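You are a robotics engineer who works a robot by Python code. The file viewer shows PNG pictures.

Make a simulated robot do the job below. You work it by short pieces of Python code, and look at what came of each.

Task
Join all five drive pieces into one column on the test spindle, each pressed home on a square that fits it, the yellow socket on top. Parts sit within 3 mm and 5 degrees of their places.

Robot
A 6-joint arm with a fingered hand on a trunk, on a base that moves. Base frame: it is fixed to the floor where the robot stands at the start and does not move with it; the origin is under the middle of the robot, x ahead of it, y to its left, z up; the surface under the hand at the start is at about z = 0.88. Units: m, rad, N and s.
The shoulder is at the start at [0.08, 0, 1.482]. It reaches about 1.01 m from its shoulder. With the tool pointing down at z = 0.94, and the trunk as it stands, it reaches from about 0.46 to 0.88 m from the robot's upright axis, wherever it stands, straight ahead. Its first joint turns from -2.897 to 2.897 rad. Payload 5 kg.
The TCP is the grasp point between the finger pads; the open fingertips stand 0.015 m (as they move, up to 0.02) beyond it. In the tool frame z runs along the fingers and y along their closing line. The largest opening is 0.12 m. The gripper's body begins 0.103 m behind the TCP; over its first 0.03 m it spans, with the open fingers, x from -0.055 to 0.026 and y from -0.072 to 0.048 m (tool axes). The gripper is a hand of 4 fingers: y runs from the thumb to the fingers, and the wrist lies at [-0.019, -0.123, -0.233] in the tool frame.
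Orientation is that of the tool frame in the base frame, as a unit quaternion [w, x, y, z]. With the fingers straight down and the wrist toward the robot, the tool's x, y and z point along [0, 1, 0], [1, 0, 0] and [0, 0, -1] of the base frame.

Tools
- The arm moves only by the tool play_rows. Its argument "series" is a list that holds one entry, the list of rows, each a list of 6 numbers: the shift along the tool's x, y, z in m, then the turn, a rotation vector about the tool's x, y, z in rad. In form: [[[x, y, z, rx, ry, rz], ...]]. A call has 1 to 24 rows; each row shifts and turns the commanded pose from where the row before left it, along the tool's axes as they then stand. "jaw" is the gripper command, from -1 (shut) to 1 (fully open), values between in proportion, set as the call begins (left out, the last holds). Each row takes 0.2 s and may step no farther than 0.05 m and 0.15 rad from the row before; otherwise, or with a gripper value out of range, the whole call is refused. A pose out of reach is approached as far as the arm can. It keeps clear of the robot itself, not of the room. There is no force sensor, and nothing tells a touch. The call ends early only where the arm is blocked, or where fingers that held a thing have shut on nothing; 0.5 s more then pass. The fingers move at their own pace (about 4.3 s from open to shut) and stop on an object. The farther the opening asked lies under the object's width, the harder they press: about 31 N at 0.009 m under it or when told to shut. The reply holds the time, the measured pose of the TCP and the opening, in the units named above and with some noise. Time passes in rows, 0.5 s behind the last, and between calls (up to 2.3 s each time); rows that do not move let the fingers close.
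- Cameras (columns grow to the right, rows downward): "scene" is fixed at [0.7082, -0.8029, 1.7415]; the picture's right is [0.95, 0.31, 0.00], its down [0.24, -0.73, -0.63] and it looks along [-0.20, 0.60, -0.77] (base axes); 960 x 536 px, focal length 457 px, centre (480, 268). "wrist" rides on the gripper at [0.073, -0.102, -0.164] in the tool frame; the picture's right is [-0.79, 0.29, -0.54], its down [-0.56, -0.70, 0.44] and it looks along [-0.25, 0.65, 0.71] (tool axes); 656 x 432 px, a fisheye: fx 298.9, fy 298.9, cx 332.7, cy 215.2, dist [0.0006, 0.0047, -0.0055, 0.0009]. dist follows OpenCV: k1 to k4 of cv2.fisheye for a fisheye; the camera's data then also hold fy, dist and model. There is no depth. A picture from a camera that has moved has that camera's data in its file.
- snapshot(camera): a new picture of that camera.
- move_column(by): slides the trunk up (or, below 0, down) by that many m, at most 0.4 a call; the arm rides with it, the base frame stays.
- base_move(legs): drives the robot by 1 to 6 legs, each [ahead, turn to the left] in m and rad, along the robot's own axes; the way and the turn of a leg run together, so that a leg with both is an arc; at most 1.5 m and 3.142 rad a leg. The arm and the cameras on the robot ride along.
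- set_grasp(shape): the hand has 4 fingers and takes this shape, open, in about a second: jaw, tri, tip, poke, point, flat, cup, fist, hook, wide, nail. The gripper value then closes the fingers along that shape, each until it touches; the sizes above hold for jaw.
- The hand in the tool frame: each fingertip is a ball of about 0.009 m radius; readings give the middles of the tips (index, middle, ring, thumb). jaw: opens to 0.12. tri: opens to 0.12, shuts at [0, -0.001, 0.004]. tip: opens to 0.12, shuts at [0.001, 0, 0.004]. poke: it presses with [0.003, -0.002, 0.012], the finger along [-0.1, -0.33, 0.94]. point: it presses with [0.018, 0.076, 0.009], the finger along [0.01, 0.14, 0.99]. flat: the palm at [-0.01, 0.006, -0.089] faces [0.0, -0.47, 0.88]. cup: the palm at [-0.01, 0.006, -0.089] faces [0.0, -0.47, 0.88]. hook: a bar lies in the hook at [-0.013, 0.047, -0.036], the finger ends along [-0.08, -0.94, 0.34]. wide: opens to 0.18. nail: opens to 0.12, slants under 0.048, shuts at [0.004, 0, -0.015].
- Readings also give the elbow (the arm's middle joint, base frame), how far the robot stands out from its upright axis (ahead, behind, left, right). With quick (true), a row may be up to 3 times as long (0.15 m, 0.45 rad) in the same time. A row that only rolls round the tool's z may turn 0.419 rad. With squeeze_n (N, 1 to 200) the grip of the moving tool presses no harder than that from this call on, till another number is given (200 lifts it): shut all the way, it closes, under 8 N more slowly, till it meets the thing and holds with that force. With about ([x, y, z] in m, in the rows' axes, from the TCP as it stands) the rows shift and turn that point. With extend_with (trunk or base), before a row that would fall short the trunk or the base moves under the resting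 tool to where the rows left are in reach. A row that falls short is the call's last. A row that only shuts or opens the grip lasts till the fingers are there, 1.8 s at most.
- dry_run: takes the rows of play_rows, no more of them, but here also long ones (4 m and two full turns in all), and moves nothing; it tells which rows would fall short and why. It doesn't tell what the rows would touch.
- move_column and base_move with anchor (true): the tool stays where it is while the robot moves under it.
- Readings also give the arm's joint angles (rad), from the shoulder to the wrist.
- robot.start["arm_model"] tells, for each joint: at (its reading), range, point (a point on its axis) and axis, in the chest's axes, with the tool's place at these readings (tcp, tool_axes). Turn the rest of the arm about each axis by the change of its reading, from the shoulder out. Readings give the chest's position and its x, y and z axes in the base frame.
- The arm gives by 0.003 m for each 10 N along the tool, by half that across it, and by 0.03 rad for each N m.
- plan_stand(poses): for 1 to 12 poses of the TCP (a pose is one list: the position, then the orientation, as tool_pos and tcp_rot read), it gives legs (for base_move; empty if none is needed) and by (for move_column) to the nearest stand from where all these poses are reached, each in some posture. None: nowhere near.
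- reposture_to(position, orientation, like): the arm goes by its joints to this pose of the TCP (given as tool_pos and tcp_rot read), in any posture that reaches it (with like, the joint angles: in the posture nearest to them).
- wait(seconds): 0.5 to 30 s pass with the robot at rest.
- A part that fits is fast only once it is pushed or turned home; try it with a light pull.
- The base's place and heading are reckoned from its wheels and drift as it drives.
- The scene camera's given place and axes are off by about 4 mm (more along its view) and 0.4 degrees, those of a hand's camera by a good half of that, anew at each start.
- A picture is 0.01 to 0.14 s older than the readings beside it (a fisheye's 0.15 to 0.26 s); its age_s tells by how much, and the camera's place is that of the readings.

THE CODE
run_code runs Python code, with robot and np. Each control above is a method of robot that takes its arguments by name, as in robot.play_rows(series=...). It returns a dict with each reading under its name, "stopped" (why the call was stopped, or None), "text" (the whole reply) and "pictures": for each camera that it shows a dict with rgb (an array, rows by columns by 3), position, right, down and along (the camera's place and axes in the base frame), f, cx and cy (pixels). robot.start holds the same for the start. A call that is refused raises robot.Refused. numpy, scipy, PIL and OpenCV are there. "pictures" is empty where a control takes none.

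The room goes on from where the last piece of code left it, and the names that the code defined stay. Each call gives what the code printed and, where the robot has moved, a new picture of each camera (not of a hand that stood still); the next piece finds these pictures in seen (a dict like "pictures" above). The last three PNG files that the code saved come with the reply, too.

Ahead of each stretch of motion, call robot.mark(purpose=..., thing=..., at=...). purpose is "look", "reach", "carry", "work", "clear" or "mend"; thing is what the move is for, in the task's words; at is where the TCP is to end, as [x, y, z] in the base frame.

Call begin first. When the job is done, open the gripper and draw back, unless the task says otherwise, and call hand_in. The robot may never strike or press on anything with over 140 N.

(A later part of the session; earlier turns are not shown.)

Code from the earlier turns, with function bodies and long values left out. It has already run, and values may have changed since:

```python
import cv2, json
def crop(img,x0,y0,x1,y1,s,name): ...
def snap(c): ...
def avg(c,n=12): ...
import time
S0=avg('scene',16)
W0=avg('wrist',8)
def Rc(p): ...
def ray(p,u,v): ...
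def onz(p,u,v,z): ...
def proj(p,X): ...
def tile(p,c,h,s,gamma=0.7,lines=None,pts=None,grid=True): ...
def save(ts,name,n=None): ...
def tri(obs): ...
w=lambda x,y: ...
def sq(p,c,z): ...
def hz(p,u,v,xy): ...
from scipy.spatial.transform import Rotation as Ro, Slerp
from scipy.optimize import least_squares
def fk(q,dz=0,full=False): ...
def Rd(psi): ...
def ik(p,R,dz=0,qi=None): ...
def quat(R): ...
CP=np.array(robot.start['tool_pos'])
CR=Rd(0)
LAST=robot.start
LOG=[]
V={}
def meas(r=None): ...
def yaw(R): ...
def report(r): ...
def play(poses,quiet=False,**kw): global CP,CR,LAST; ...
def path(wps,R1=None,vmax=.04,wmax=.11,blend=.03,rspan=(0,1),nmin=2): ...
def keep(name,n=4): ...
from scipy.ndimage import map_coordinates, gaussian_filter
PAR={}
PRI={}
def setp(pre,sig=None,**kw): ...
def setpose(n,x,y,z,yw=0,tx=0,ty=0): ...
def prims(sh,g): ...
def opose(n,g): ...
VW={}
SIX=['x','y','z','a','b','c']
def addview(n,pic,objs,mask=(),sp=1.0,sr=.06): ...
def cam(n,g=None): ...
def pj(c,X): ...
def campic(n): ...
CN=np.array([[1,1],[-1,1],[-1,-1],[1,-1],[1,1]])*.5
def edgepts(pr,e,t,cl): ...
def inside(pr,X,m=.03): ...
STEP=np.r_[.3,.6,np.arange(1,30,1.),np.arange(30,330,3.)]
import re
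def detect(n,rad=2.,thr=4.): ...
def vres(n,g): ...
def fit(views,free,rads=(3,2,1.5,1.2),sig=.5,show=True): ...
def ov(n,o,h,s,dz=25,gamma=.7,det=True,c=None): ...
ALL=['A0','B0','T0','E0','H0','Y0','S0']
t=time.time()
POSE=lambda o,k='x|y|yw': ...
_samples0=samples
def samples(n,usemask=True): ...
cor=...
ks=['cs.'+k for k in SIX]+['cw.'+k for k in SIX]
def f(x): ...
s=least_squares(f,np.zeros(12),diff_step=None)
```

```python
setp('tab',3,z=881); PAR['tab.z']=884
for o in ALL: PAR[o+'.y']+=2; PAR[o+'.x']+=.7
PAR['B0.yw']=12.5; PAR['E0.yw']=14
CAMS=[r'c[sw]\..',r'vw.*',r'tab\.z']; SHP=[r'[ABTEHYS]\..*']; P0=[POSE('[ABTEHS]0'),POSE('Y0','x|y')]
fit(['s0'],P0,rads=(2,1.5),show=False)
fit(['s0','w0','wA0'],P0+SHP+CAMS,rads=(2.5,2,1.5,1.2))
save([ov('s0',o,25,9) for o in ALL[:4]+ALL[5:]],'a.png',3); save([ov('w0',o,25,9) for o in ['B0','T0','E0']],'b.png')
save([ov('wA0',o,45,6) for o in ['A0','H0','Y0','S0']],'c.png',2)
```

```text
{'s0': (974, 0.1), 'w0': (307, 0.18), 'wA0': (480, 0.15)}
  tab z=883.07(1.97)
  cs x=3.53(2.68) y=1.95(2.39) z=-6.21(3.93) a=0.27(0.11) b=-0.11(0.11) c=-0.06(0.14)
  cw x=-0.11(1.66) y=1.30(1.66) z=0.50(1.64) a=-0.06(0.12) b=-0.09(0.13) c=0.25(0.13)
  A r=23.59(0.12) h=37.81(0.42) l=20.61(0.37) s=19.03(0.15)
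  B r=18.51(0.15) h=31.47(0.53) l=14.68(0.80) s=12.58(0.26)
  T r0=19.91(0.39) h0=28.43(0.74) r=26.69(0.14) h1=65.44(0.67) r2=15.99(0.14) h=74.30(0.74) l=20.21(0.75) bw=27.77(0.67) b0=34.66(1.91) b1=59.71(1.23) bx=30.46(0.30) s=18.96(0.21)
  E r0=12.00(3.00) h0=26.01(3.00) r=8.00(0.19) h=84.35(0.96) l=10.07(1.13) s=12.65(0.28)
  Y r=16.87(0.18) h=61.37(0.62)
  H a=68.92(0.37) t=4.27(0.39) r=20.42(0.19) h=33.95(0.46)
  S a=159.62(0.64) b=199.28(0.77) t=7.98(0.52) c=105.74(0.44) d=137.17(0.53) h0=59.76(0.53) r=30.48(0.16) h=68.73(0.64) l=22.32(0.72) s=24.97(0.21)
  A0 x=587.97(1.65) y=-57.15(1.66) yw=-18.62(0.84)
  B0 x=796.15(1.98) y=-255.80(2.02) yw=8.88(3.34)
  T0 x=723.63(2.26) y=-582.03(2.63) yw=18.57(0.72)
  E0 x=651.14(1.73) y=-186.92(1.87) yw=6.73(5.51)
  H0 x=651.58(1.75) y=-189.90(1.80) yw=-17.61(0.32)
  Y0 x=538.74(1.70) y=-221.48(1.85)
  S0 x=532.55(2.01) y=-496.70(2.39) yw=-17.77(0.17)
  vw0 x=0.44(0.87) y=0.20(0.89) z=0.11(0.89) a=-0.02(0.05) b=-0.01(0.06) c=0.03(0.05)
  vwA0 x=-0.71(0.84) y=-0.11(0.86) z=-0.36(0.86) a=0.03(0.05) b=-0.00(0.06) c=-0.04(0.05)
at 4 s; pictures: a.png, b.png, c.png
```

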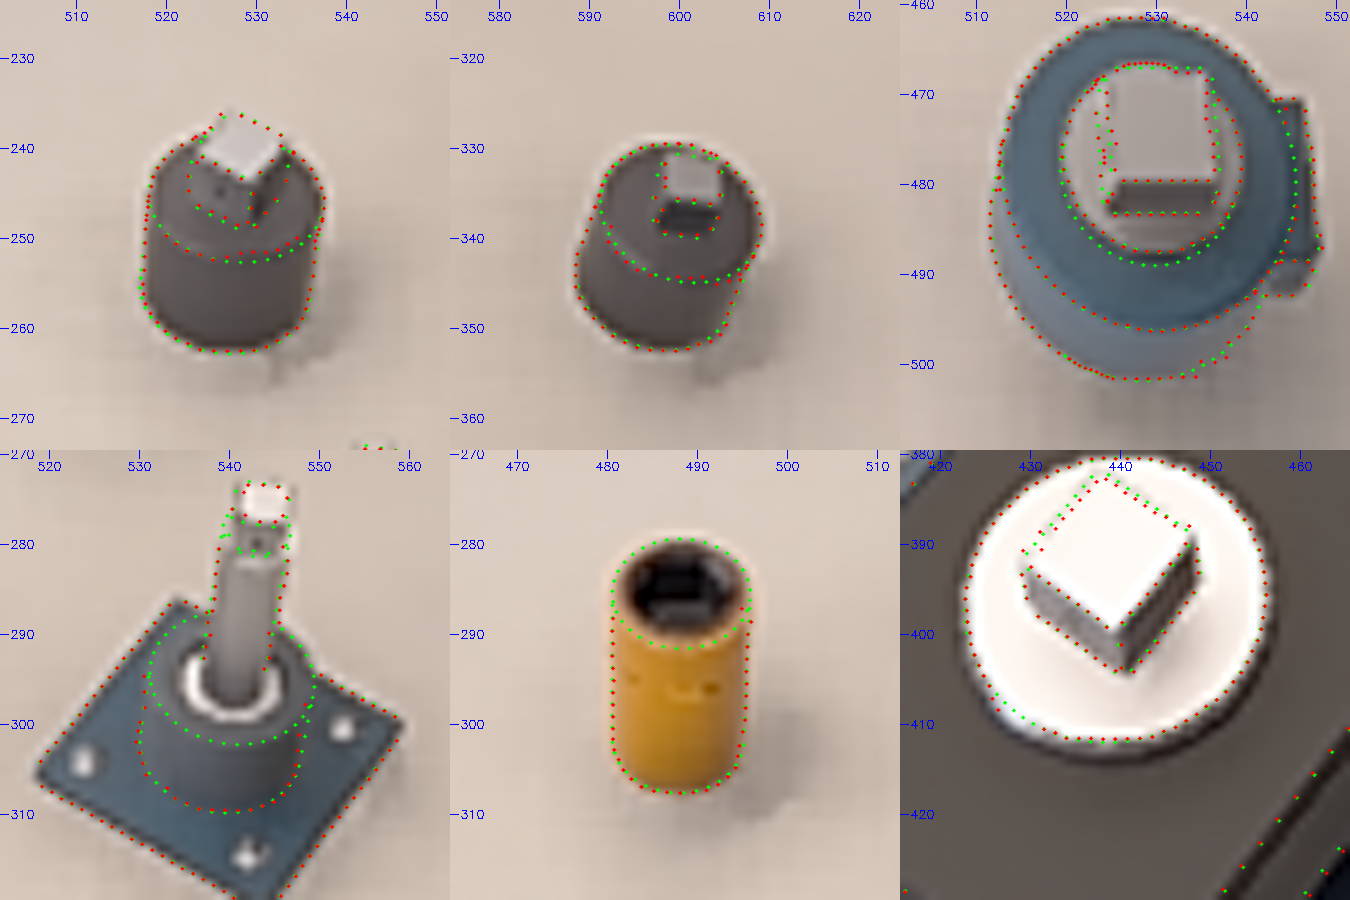

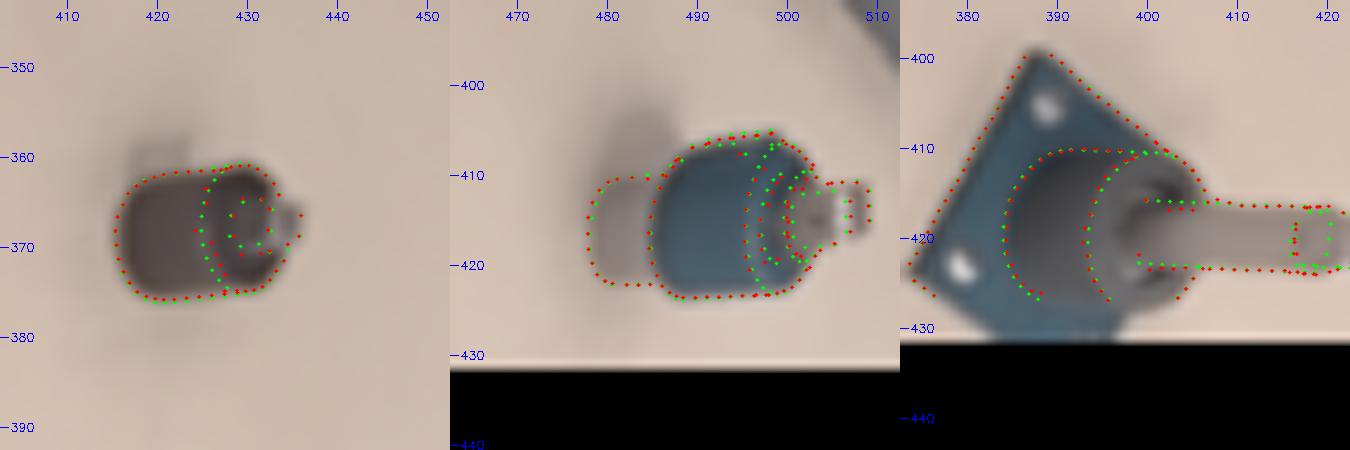

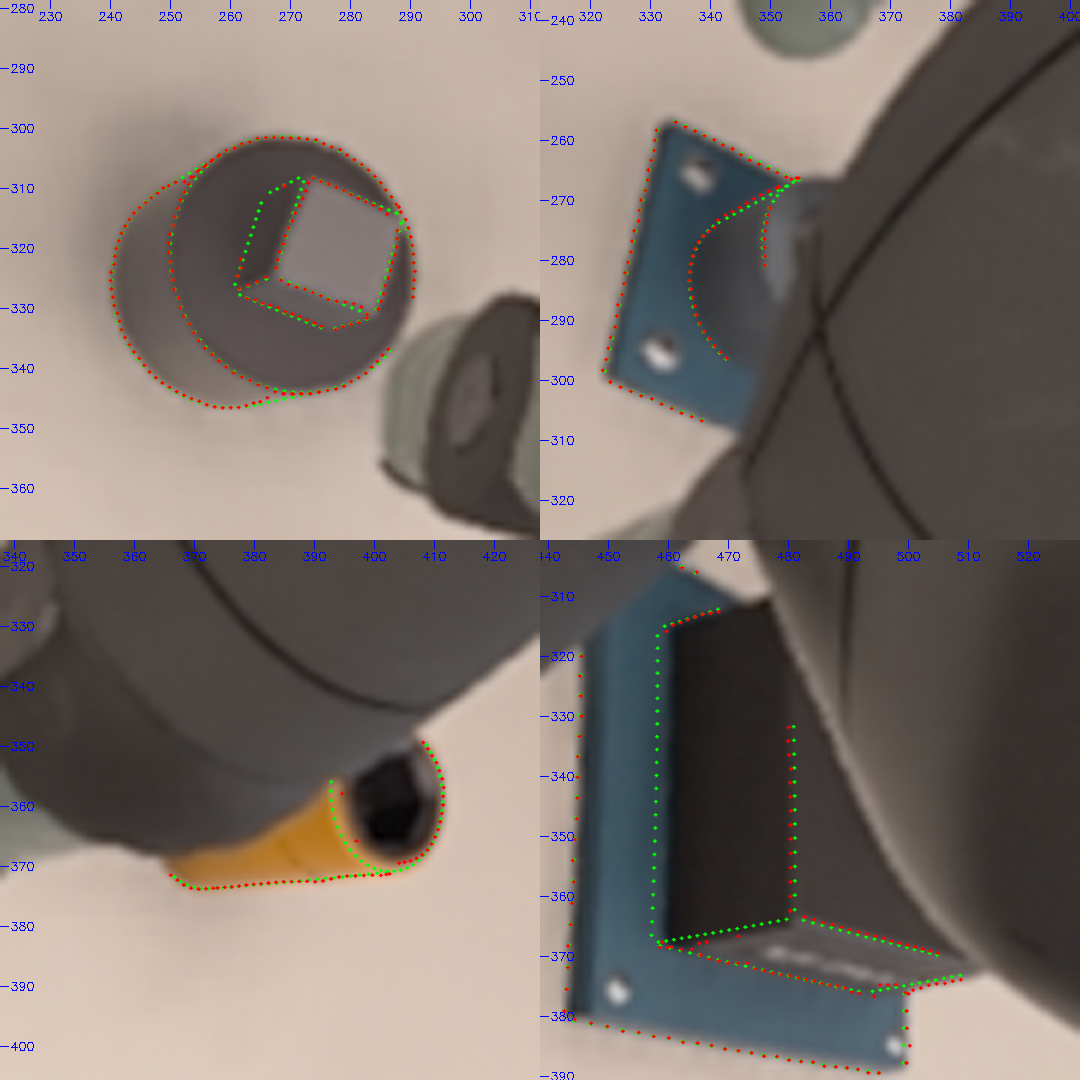

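```python
def tipsov(n,r,h=75,s=8):
    # fingertips drawn with the camera riding on the tool at its nominal place
    pic=VW[n]['pic']; p,R=meas(r); d=np.array([PAR['cw.'+k] for k in SIX]); Rw=R.T@Rc(pic)
    c=(np.array([73,-101.7,-164.4])+Rw@d[:3],Rw@Ro.from_rotvec(np.radians(d[3:])).as_matrix(),pic); L=[]
    for t in np.array(r['fingertips'])[[0,1,3]]*1000:
        a=t-c[0]; a/=np.linalg.norm(a); u=np.cross(a,[1,0,0]); u/=np.linalg.norm(u); v=np.cross(a,u); th=np.linspace(0,2*np.pi,40)[:,None]
        L.append(pj(c,t+9*(np.cos(th)*u+np.sin(th)*v)))
    return tile(pic,(325,280),h,s,lines=L)
def poses4(v):
    r=v['r']; p,R=meas(r); pc=v['w']['position']-R@np.array([.073,-.1017,-.1644]); pf,Rf=fk(np.array(r['joint angles']),r['chest position'][2]-1.483)
    print('rel cmd: meas',np.round((p-v['cp'])*1000,1),'cam',np.round((pc-v['cp'])*1000,1),'fk',np.round((pf-v['cp'])*1000,1))
poses4(V['A0'])
robot.mark(purpose='reach',thing='big black adapter (drive piece)',at=[0.588,-0.0565,0.911])
r=play(path([(0.5882,-0.0565,0.98),(0.5882,-0.0565,0.911)],Rd(-15),vmax=.028,rspan=(0,.6)),jaw=0.15)
v=keep('A1'); poses4(v); print(r['fingertips'])
addview('wA1',v['w'],['A0'])
save([tipsov('wA1',r),ov('wA1','A0',75,8,c=(325,280))],'a.png')
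```

```text
rel cmd: meas [-0.3 -1.6  0.5] cam [ 0.1 -0.9  0.2] fk [-0.4 -0.3 -0.5]
t 5.6 stop None cmd [ 0.5882 -0.0565  0.911 ] meas [ 0.5897 -0.0566  0.9122] d mm [ 1.5 -0.1  1.2] drot deg [0.09 0.07 0.05] yaw -14.95 gap 0.068 chest 1.483
rel cmd: meas [ 1.5 -0.1  1.2] cam [0.8 0.1 1. ] fk [-0.6 -0.  -0.4]
[[0.011, 0.0426, 0.0046], [-0.0116, 0.0428, 0.0048], [-0.0325, -0.009, -0.0651], [-0.0003, -0.0442, 0.0028]]
at 6 s; pictures: scene, wrist
```

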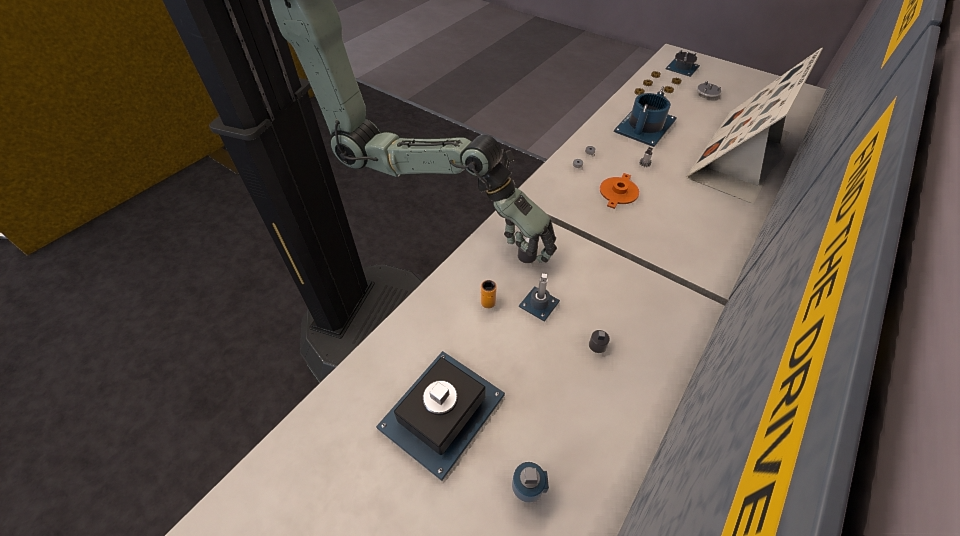

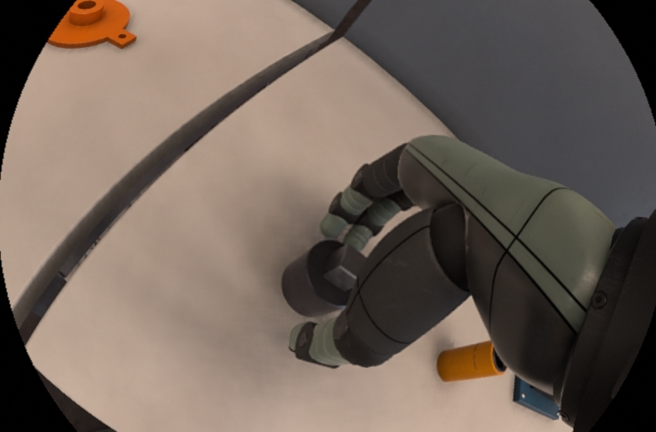

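```python
VW['wA1']['mask']=[np.array([(285,340),(292,321),(335,315),(346,290),(357,263),(400,205),(656,100),(656,432),(560,405),(508,370),(490,338),(463,302),(408,345),(378,368),(335,376),(290,365)],np.float32)]
VW['wA1']['objs']=['A0','Y0','S0']
for n in('wA0','wA1'): VW[n]['skip']=r'S0:1|Y0:0:top'
VW['s0']['skip']=r'T0:2:bot|H0:1:top|Y0:0:top|E0:[12]:(top|b)|S0:1'
fit(['s0','w0','wA0','wA1'],P0+SHP+CAMS,rads=(3,2,1.5,1.2))
save([tipsov('wA1',LAST),ov('wA1','A0',50,12,c=(325,280))],'d.png')
```

```text
{'s0': (817, 0.1), 'w0': (313, 0.19), 'wA0': (376, 0.14), 'wA1': (305, 0.13)}
  tab z=882.32(1.82)
  cs x=3.19(2.62) y=0.69(2.44) z=-5.66(3.76) a=0.19(0.11) b=-0.06(0.11) c=-0.12(0.14)
  cw x=0.08(1.63) y=0.73(1.60) z=0.77(1.62) a=-0.09(0.10) b=-0.15(0.12) c=0.21(0.12)
  A r=23.47(0.10) h=38.73(0.27) l=20.93(0.26) s=18.90(0.12)
  B r=18.41(0.15) h=32.10(0.52) l=14.37(0.81) s=12.57(0.26)
  T r0=19.86(0.39) h0=28.77(0.71) r=26.70(0.13) h1=65.82(0.64) r2=15.99(0.14) h=74.71(0.71) l=20.45(0.76) bw=27.68(0.66) b0=34.54(1.85) b1=59.99(1.22) bx=30.50(0.30) s=18.93(0.21)
  E r0=12.00(3.00) h0=26.00(3.00) r=8.10(0.18) h=83.22(0.91) l=15.25(0.92) s=12.69(0.26)
  Y r=16.91(0.09) h=64.02(3.00)
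  H a=68.56(0.34) t=4.67(0.36) r=20.41(0.19) h=34.24(0.44)
  S a=159.25(0.61) b=199.23(0.73) t=8.63(0.52) c=110.00(4.00) d=140.00(4.00) h0=50.00(4.00) r=30.44(0.15) h=69.44(0.71) l=23.45(0.72) s=25.20(0.22)
  A0 x=588.50(1.61) y=-57.00(1.61) yw=-18.65(0.38)
  B0 x=796.76(1.90) y=-255.18(1.95) yw=9.49(3.32)
  T0 x=724.30(2.17) y=-581.47(2.46) yw=18.61(0.72)
  E0 x=652.05(1.68) y=-189.26(1.79) yw=9.70(3.21)
  H0 x=652.15(1.69) y=-189.57(1.73) yw=-17.58(0.32)
  Y0 x=539.38(1.64) y=-220.96(1.74)
  S0 x=533.30(1.94) y=-496.32(2.24) yw=-17.70(0.17)
  vw0 x=0.51(0.84) y=0.44(0.86) z=-0.06(0.88) a=-0.00(0.05) b=-0.01(0.06) c=0.03(0.05)
  vwA0 x=-0.32(0.69) y=-0.49(0.69) z=-0.95(0.72) a=0.08(0.05) b=0.02(0.06) c=-0.04(0.04)
  vwA1 x=-0.41(0.67) y=0.08(0.67) z=0.80(0.74) a=-0.05(0.05) b=-0.02(0.06) c=0.00(0.04)
at 6 s; pictures: none, as the robot has not moved
```

View /workdir/runs/start0/d.png

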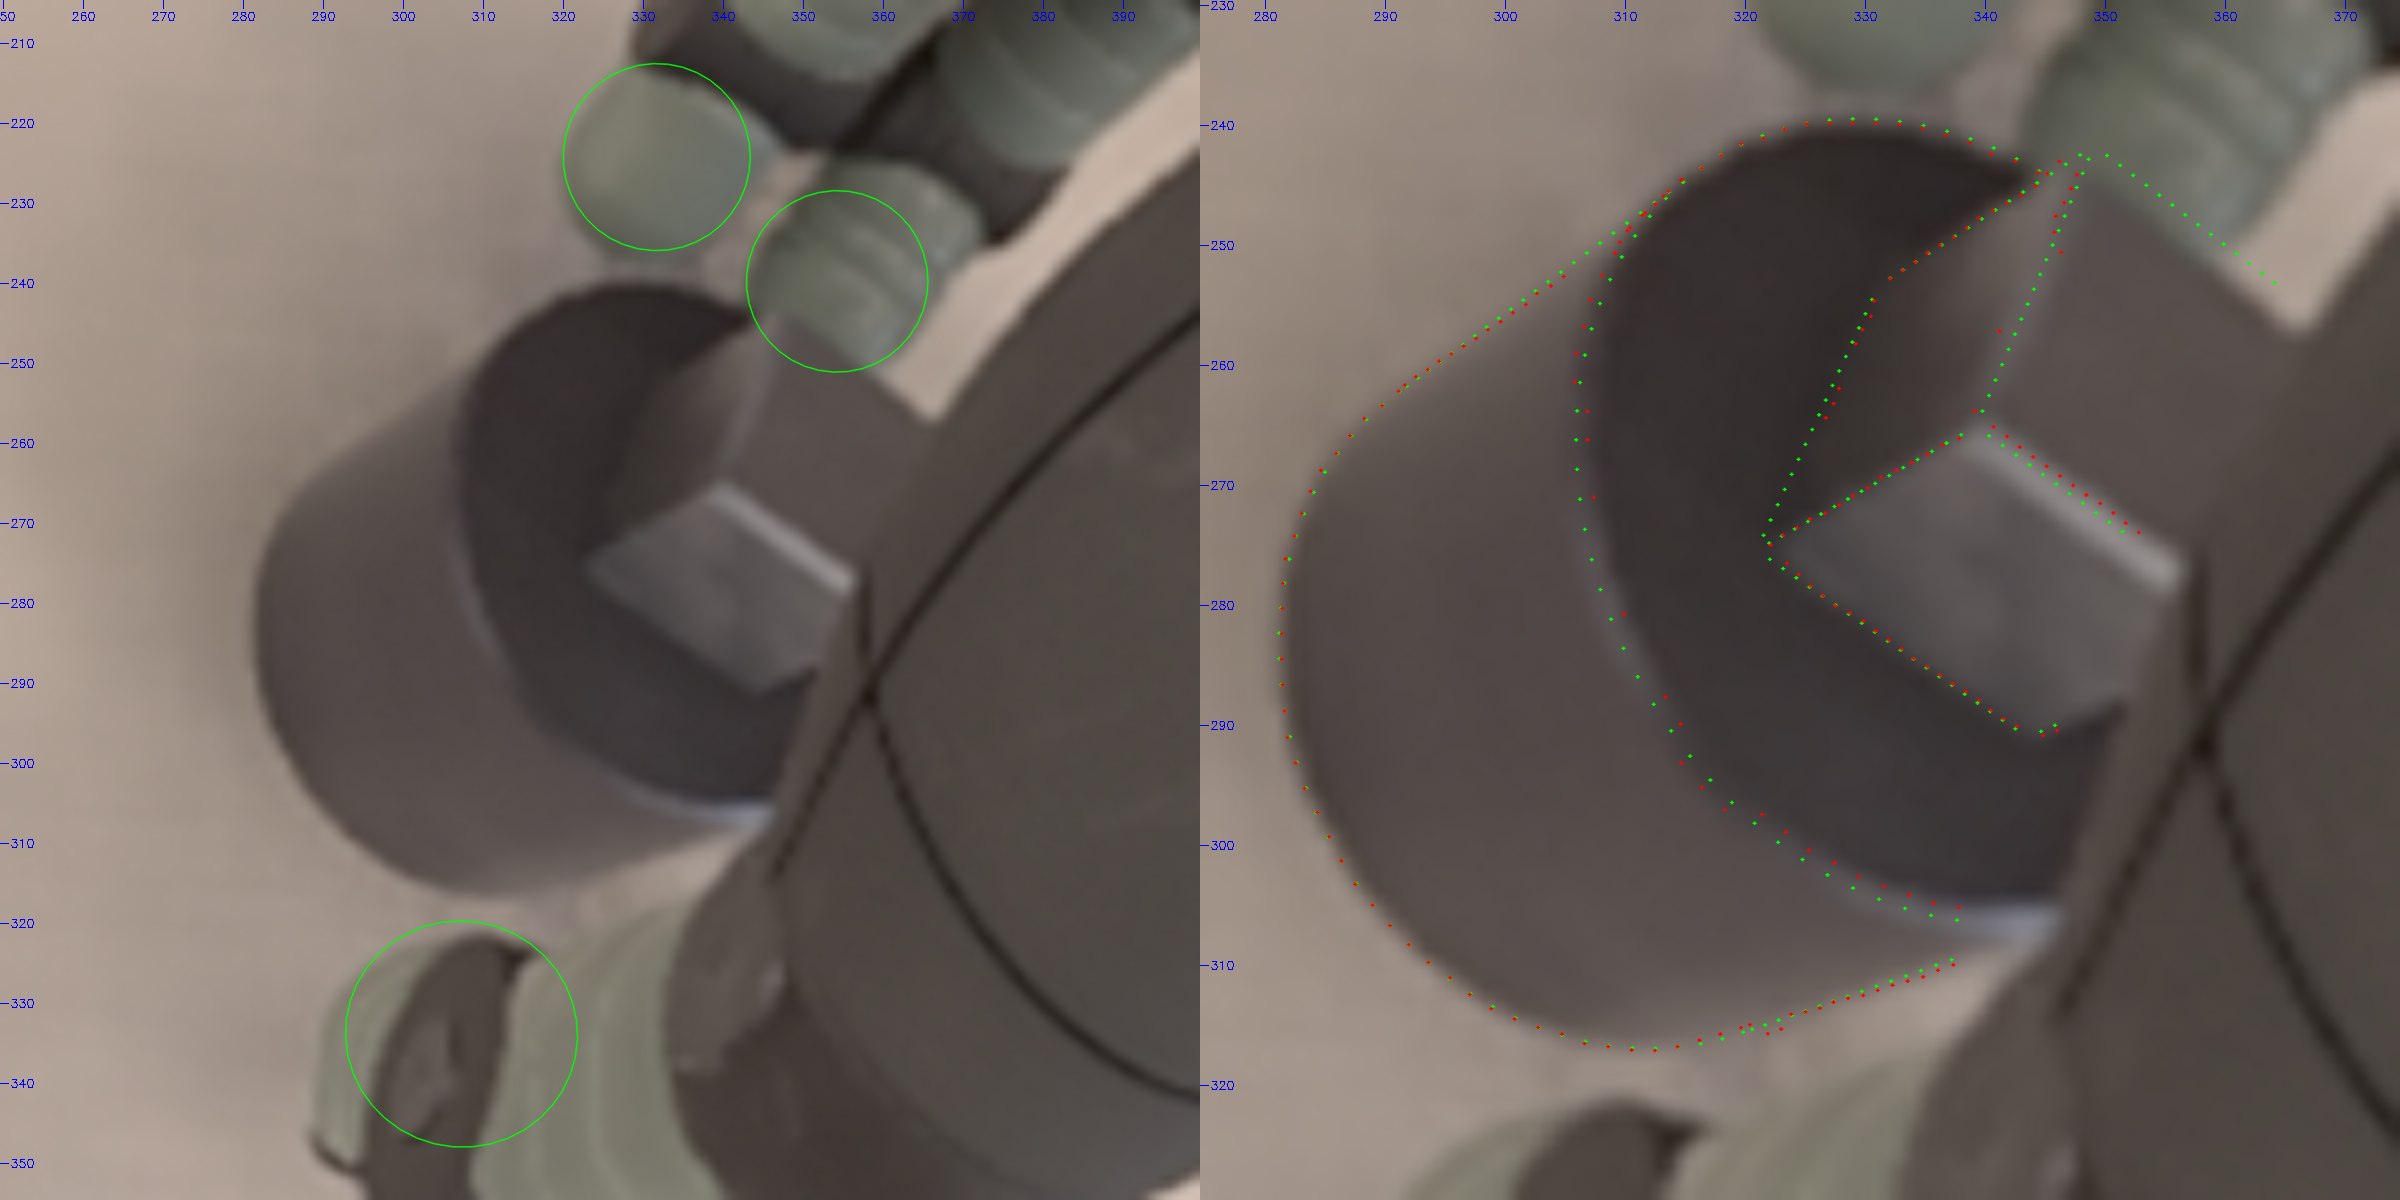

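```python
r=play([(CP,CR)],jaw=-1); print(r['fingertips'])
v=keep('A2'); poses4(v)
addview('wA2',v['w'],['A0'])
save([tipsov('wA2',r,60,6),ov('wA2','A0',60,6,c=(325,280))],'a.png')
```

```text
t 7.7 stop None cmd [ 0.5882 -0.0565  0.911 ] meas [ 0.5871 -0.056   0.9112] d mm [-1.1  0.5  0.2] drot deg [0.09 0.07 0.05] yaw -14.95 gap 0.038 chest 1.4829
[[0.0127, 0.0294, 0.0059], [-0.012, 0.0314, 0.0033], [-0.0323, -0.0081, -0.0712], [0.0007, -0.0278, 0.0025]]
rel cmd: meas [-1.1  0.5  0.2] cam [ 0.  -0.9  1.1] fk [-0.9  0.1 -0.4]
at 8 s; pictures: scene, wrist, a.png
```

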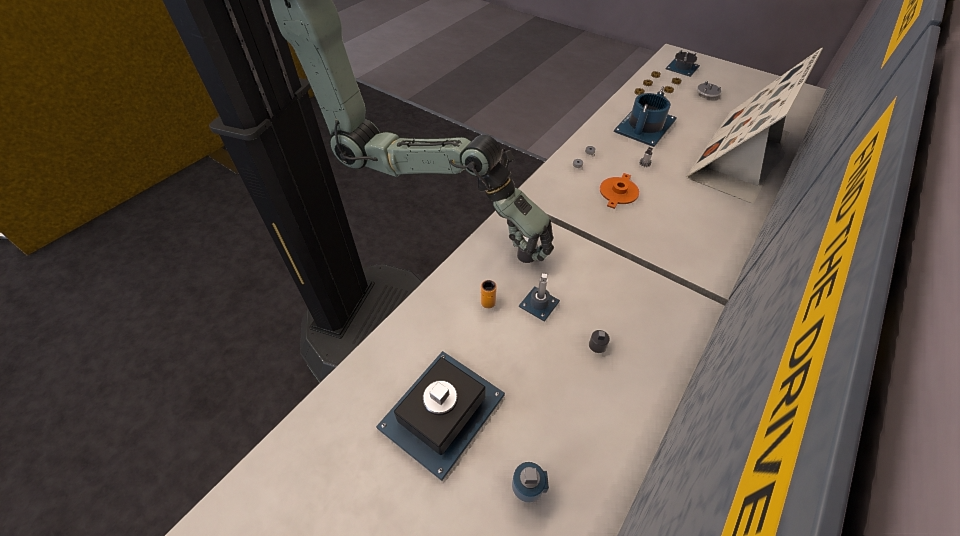

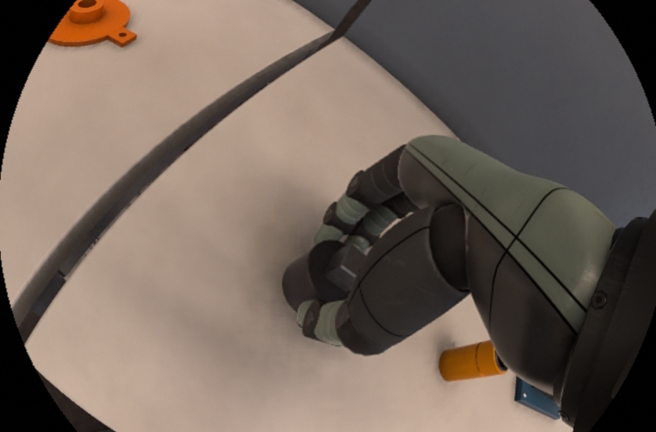

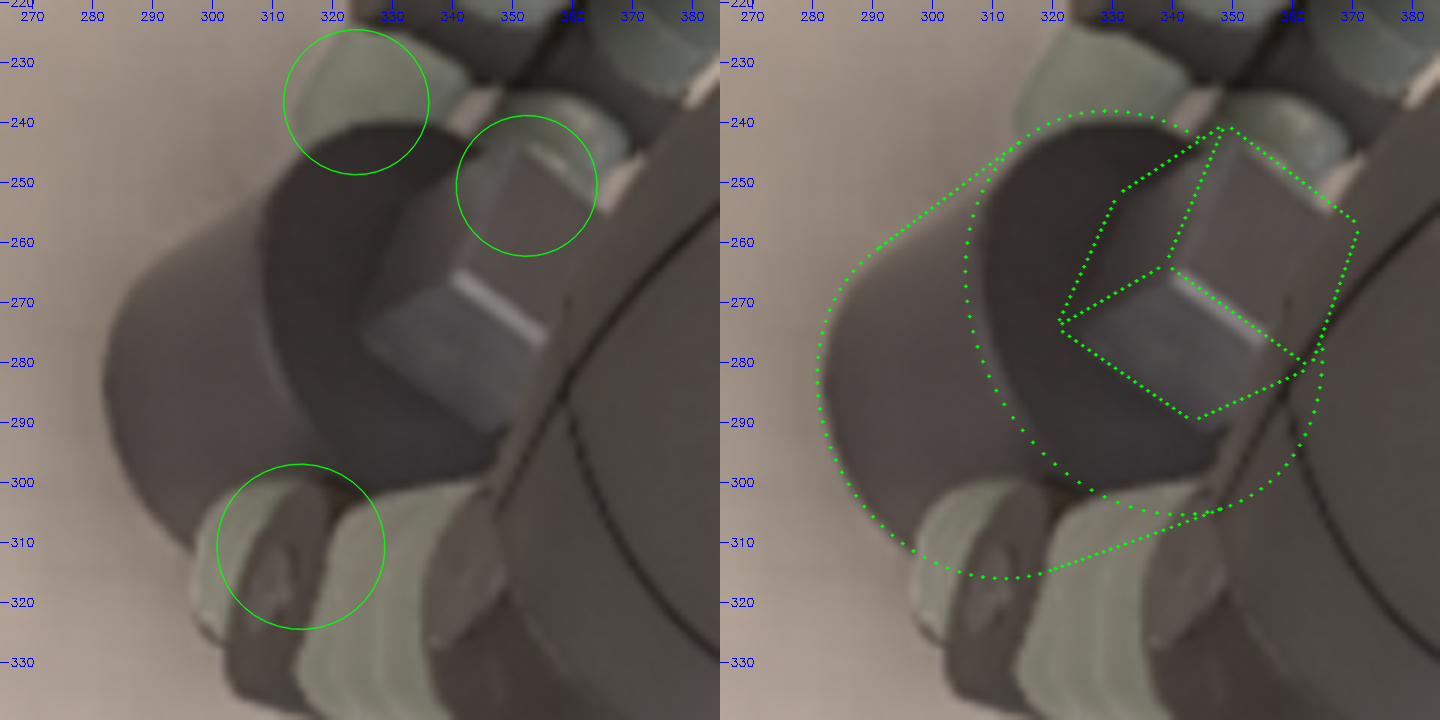

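```python
def flow(a,b,x0,y0,x1,y1):
    A=a['rgb'].astype(np.float32).mean(2); B=b['rgb'].astype(np.float32).mean(2); M=np.array([[1,0,x0],[0,1,y0]],np.float32)
    cc,M=cv2.findTransformECC(A[y0:y1,x0:x1].copy(),B,M,cv2.MOTION_TRANSLATION,(3,100,1e-6),None,1); return np.round(M[:,2]-[x0,y0],2),round(cc,3)
for bx in[(60,10,140,55),(430,345,480,390),(180,90,240,140),(520,400,555,425),(520,200,620,320)]: print(flow(V['A1']['w'],V['A2']['w'],*bx))
def fkr(r):
    p,R=fk(np.array(r['joint angles'])); C=np.array(r['chest axes']).T
    return C@(p-[0,0,1.482])+r['chest position'],C@R
for k in V:
    v=V[k]; p,R=fkr(v['r']); print(k,np.round((p-v['cp'])*1000,2),np.degrees(Ro.from_matrix(R@meas(v['r'])[1].T).as_rotvec()),v['r']['joint angles'],v['r']['chest position'],v['r']['chest axes'][2],v['w']['along'])
print((fkr(robot.start)[0]-robot.start['tool_pos'])*1000)
```

```text
(array([ 0.61, -1.52]), 0.993)
(array([ 1.85, -0.62]), 0.997)
(array([-0.7 , -0.37]), 0.999)
(array([ 1.61, -0.28]), 0.999)
(array([ 0., -0.]), 1.0)
A0 [-0.88 -0.9   0.43] [0.0231 0.0655 0.0668] [0.03, 0.209, 0.0, 2.101, -0.237, -1.698, 0.297] [-0.0004, -0.0007, 1.483] [0.0001, -0.0002, 1.0] [ 0.4893 -0.5008 -0.714 ]
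A1 [-1.14 -0.41  0.51] [-0.0305  0.1646  0.0211] [0.113, 0.033, 0.0, 1.85, -0.093, -1.248, 0.148] [-0.0005, -0.0004, 1.483] [0.0001, 0.0, 1.0] [ 0.5645 -0.4108 -0.716 ]
A2 [-1.47 -0.25  0.64] [ 0.014   0.0282 -0.0605] [0.113, 0.031, 0.0, 1.852, -0.093, -1.246, 0.15] [-0.0006, -0.0003, 1.4829] [0.0, 0.0001, 1.0] [ 0.5646 -0.4103 -0.7161]
[ 0.1238 -1.2991  0.9457]
at 8 s; pictures: none, as the robot has not moved
```

```python
RW=np.array([[-0.7899,-0.5591,-0.2521],[0.288,-0.701,0.6524],[-0.5415,0.4427,0.7147]]); u_,s_,v_=np.linalg.svd(RW); RW=u_@v_
OFF=np.array([.073,-.1017,-.1644])
def wview(name,objs,mask=(),sp=.8,sr=.06,skip=r'S0:1|Y.:0:top'):
    v=V[name]; pic=dict(v['w']); Rt=Rc(pic)@RW.T; pic['position']=v['cp']+Rt@OFF
    addview('w'+name,pic,objs,mask,sp,sr); VW['w'+name]['skip']=skip
def rest(name,n=4):
    global LAST
    LAST=robot.wait(seconds=.5); report(LAST); v=keep(name,n); poses4(v); print(LAST['fingertips']); return v
mA0=VW['wA0']['mask']; mA1=VW['wA1']['mask']
wview('A0',['A0','H0','Y0','S0'],mA0,2,.15); wview('A1',['A0','Y0','S0'],mA1,2,.15)
mA2=[[(293,320),(296,303),(312,296),(346,296),(353,275),(364,254),(400,205),(656,100),(656,432),(560,405),(508,370),(490,338),(463,302),(408,345),(378,368),(335,376),(300,345)]]
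setpose('A1',PAR['A0.x'],PAR['A0.y'],0,PAR['A0.yw'])
wview('A2',['A1','Y0','S0'],mA2)
VIEWS=['s0','w0','wA0','wA1','wA2']; P0+=[POSE('A1')]
fit(VIEWS,P0+SHP+CAMS,rads=(3,2,1.5,1.2))
robot.mark(purpose='carry',thing='big black adapter (drive piece) to the test spindle',at=[0.533,-0.496,1.007])
r=play(path([(0.588,-0.0565,1.06),(0.533,-0.496,1.085)],Rd(-104),blend=.09,rspan=(.12,1),wmax=.13))
v=rest('A3')
```

```text
{'s0': (813, 0.1), 'w0': (317, 0.18), 'wA0': (376, 0.17), 'wA1': (321, 0.11), 'wA2': (287, 0.11)}
  tab z=882.89(1.79)
  cs x=2.79(2.61) y=0.19(2.46) z=-4.13(3.78) a=0.21(0.11) b=-0.06(0.11) c=-0.10(0.14)
  cw x=-0.21(1.65) y=0.49(1.61) z=1.02(1.63) a=-0.17(0.10) b=-0.10(0.12) c=0.15(0.12)
  A r=23.39(0.10) h=38.95(0.24) l=21.44(0.17) s=18.89(0.10)
  B r=18.39(0.15) h=32.06(0.52) l=14.28(0.82) s=12.57(0.26)
  T r0=19.60(0.57) h0=29.14(0.71) r=26.65(0.13) h1=66.13(0.64) r2=15.96(0.14) h=75.01(0.71) l=20.48(0.76) bw=27.74(0.66) b0=34.81(1.82) b1=60.28(1.23) bx=30.44(0.30) s=18.95(0.21)
  E r0=12.00(3.00) h0=26.01(3.00) r=8.10(0.18) h=83.26(0.90) l=15.15(0.92) s=12.69(0.26)
  Y r=16.89(0.08) h=64.04(3.00)
  H a=68.44(0.34) t=4.67(0.36) r=20.37(0.18) h=34.25(0.44)
  S a=158.97(0.61) b=198.91(0.72) t=8.73(0.49) c=110.00(4.00) d=140.00(4.00) h0=50.00(4.00) r=30.39(0.15) h=69.37(0.71) l=23.74(0.70) s=25.27(0.21)
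  A0 x=587.82(1.63) y=-56.87(1.65) yw=-18.86(0.38)
  B0 x=795.63(1.90) y=-254.83(1.95) yw=9.50(3.30)
  T0 x=723.19(2.17) y=-580.67(2.45) yw=18.67(0.72)
  E0 x=651.26(1.69) y=-188.85(1.81) yw=9.44(3.02)
  H0 x=651.25(1.70) y=-189.23(1.76) yw=-17.59(0.32)
  Y0 x=538.71(1.65) y=-220.69(1.75)
  S0 x=532.53(1.94) y=-495.48(2.24) yw=-17.74(0.17)
  vw0 x=0.30(0.84) y=0.54(0.85) z=-0.45(0.89) a=0.02(0.05) b=-0.00(0.06) c=0.03(0.05)
  vwA0 x=-0.43(0.87) y=-2.15(0.86) z=0.03(0.93) a=0.22(0.08) b=0.07(0.11) c=-0.04(0.06)
  vwA1 x=-0.01(0.74) y=0.17(0.78) z=1.91(0.75) a=-0.07(0.07) b=-0.06(0.11) c=-0.06(0.06)
  vwA2 x=-0.24(0.64) y=-0.03(0.67) z=-0.19(0.66) a=-0.03(0.05) b=0.01(0.06) c=-0.02(0.05)
  A1 x=586.52(1.63) y=-56.62(1.64) yw=-19.52(0.49)
t 9.2 stop stopped in row 5: the held thing left the tool; the commanded pose is now the measured one cmd [ 0.533 -0.496  1.085] meas [ 0.5857 -0.0836  1.0451] d mm [ 52.7 412.4 -39.9] drot deg [-0.05 -0.37 75.75] yaw -28.25 gap 0.0157 chest 1.4817
time: 9.2
tool_pos: [0.5857, -0.0836, 1.0451]
tcp_rot: [0.0, 0.858, 0.513, 0.003]
finger_gap: 0.0157
shape: tri
fingertips: [[0.0124, 0.0201, 0.005], [-0.0107, 0.0175, 0.0041], [-0.0325, -0.0091, -0.0675], [0.0005, -0.0142, 0.0026]]
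joint angles: [0.108, 0.168, 0.0, 2.11, -0.229, -1.662, 0.293]
elbow: [0.1841, -0.0123, 1.086]
joints allow a turn about the tool's z of: [0.873, -1.571]
trunk travel left (down, up): [-0.762, 0.078]
robot x, y, heading: [-0.0002, 0.0027, 0.0]
stands out: [0.644, 0.296, 0.338, 0.338]
chest position: [-0.0001, -0.0009, 1.4817]
chest axes: [[1.0, 0.0, -0.0002], [0.0, 1.0, 0.0005], [0.0002, -0.0005, 1.0]]
stopped in row 5: the held thing left the tool; the commanded pose is now the measured one
t 9.7 stop None cmd [ 0.533 -0.496  1.085] meas [ 0.5858 -0.0836  1.045 ] d mm [ 52.8 412.4 -40. ] drot deg [-0.03 -0.24 75.69] yaw -28.31 gap 0.0031 chest 1.4818
rel cmd: meas [ 52.8 412.4 -40. ] cam [ 55.1 412.  -38.8] fk [ 52.5 412.1 -40.9]
[[0.0117, 0.012, 0.0052], [-0.0104, 0.0113, 0.0045], [-0.0333, -0.008, -0.0653], [-0.0009, -0.0085, 0.0028]]
at 10 s; pictures: scene, wrist
```

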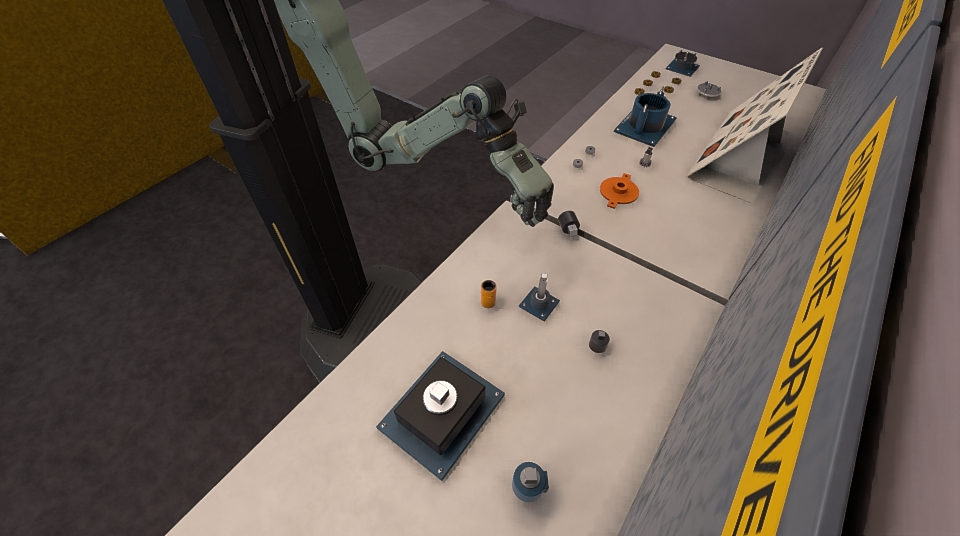

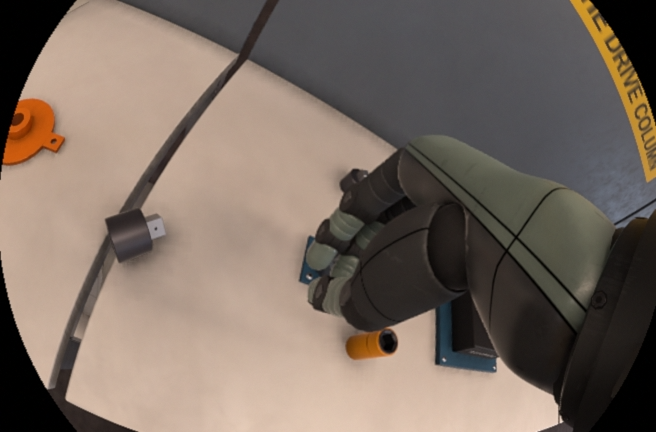

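```python
rr=LOG[-1][2]; print(rr['pictures'].keys())
CP,CR=meas(LAST)
s=snap('scene'); wv=snap('wrist')
ts=[]
if rr['pictures']: ts+=[tile(rr['pictures']['scene'],(560,225),60,5)]
ts+=[tile(V['A3']['s'],(560,225),60,5),tile(seen['scene'],(560,225),60,5),tile(s,(560,225),60,5)]
save(ts,'a.png',2)
crop(wv['rgb'],0,0,656,432,1.5,'b.png')
if rr['pictures']: crop(rr['pictures']['wrist']['rgb'],0,0,656,432,1.5,'c.png')
```

```text
dict_keys([])
at 10 s; pictures: a.png, b.png
```

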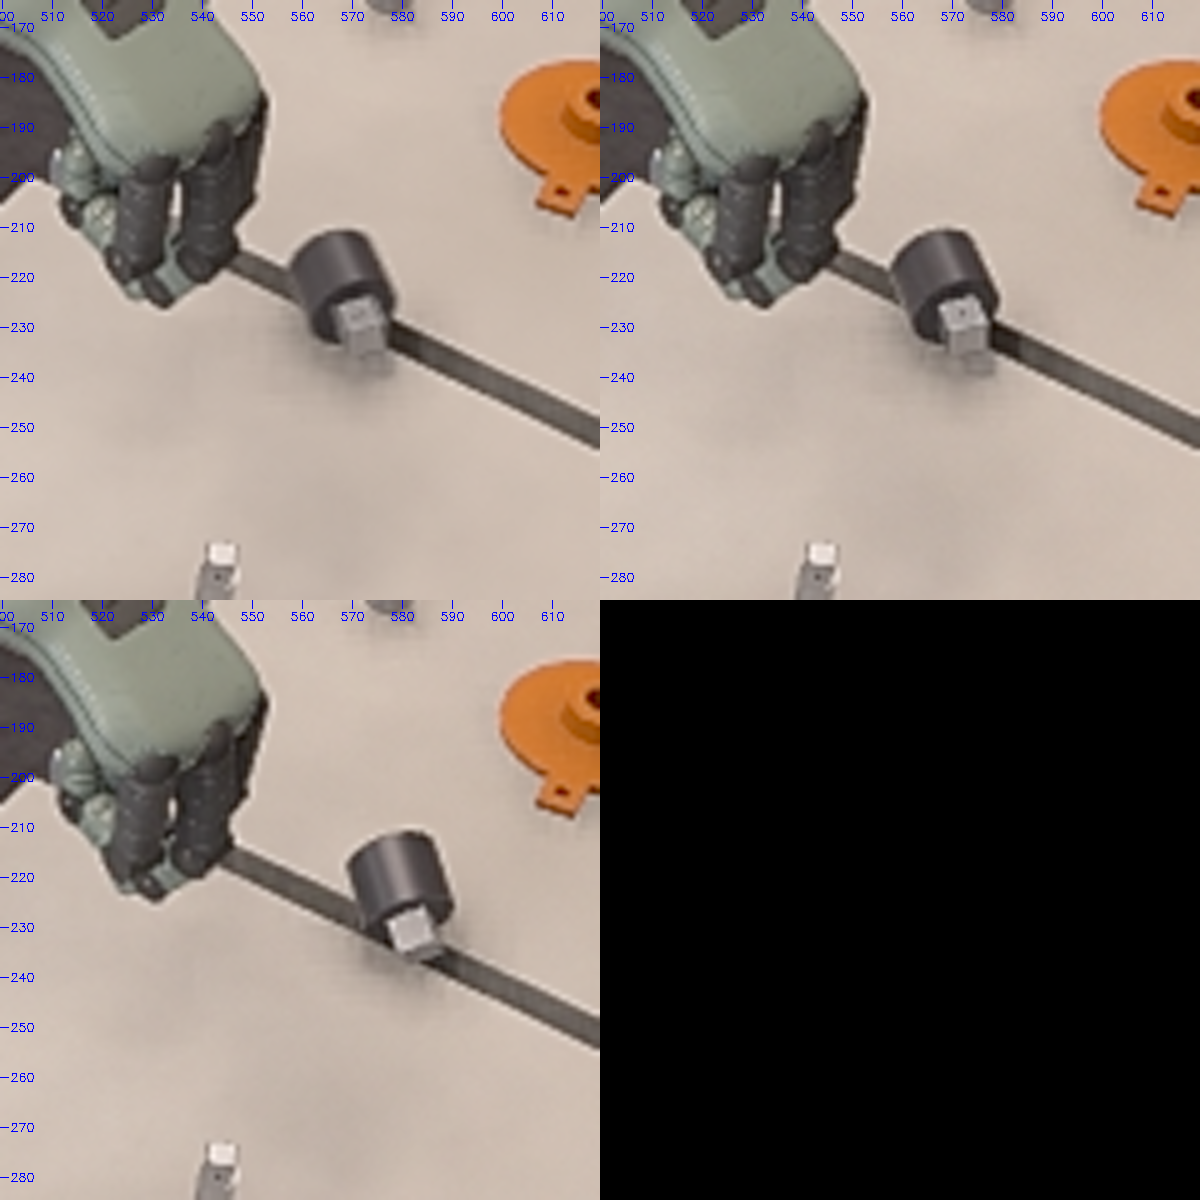

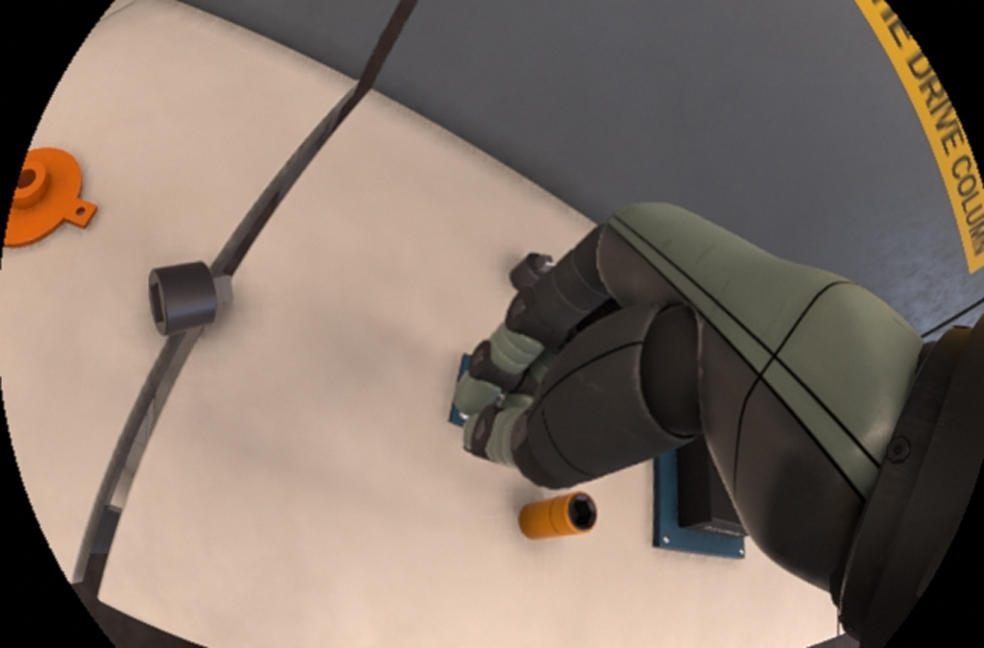

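```python
s2=snap('scene'); w2=snap('wrist'); print(flow(s,s2,565,205,595,240),flow(wv,w2,95,170,160,225))
v=keep('A4')
save([tile(v['s'],(580,223),25,14),tile(v['w'],(127,198),35,10),tile(V['A3']['w'],(135,235),35,10),tile(v['w'],(372,344),35,10)],'a.png',2)
save([tile(V['A1']['s'],(530,240),35,10),tile(V['A2']['s'],(530,240),35,10)],'b.png')
save([tile(v['w'],(340,270),60,8)],'c.png')
```

```text
(array([-0.,  0.]), 1.0) (array([0.01, 0.  ]), 1.0)
at 10 s; pictures: a.png, b.png, c.png
```

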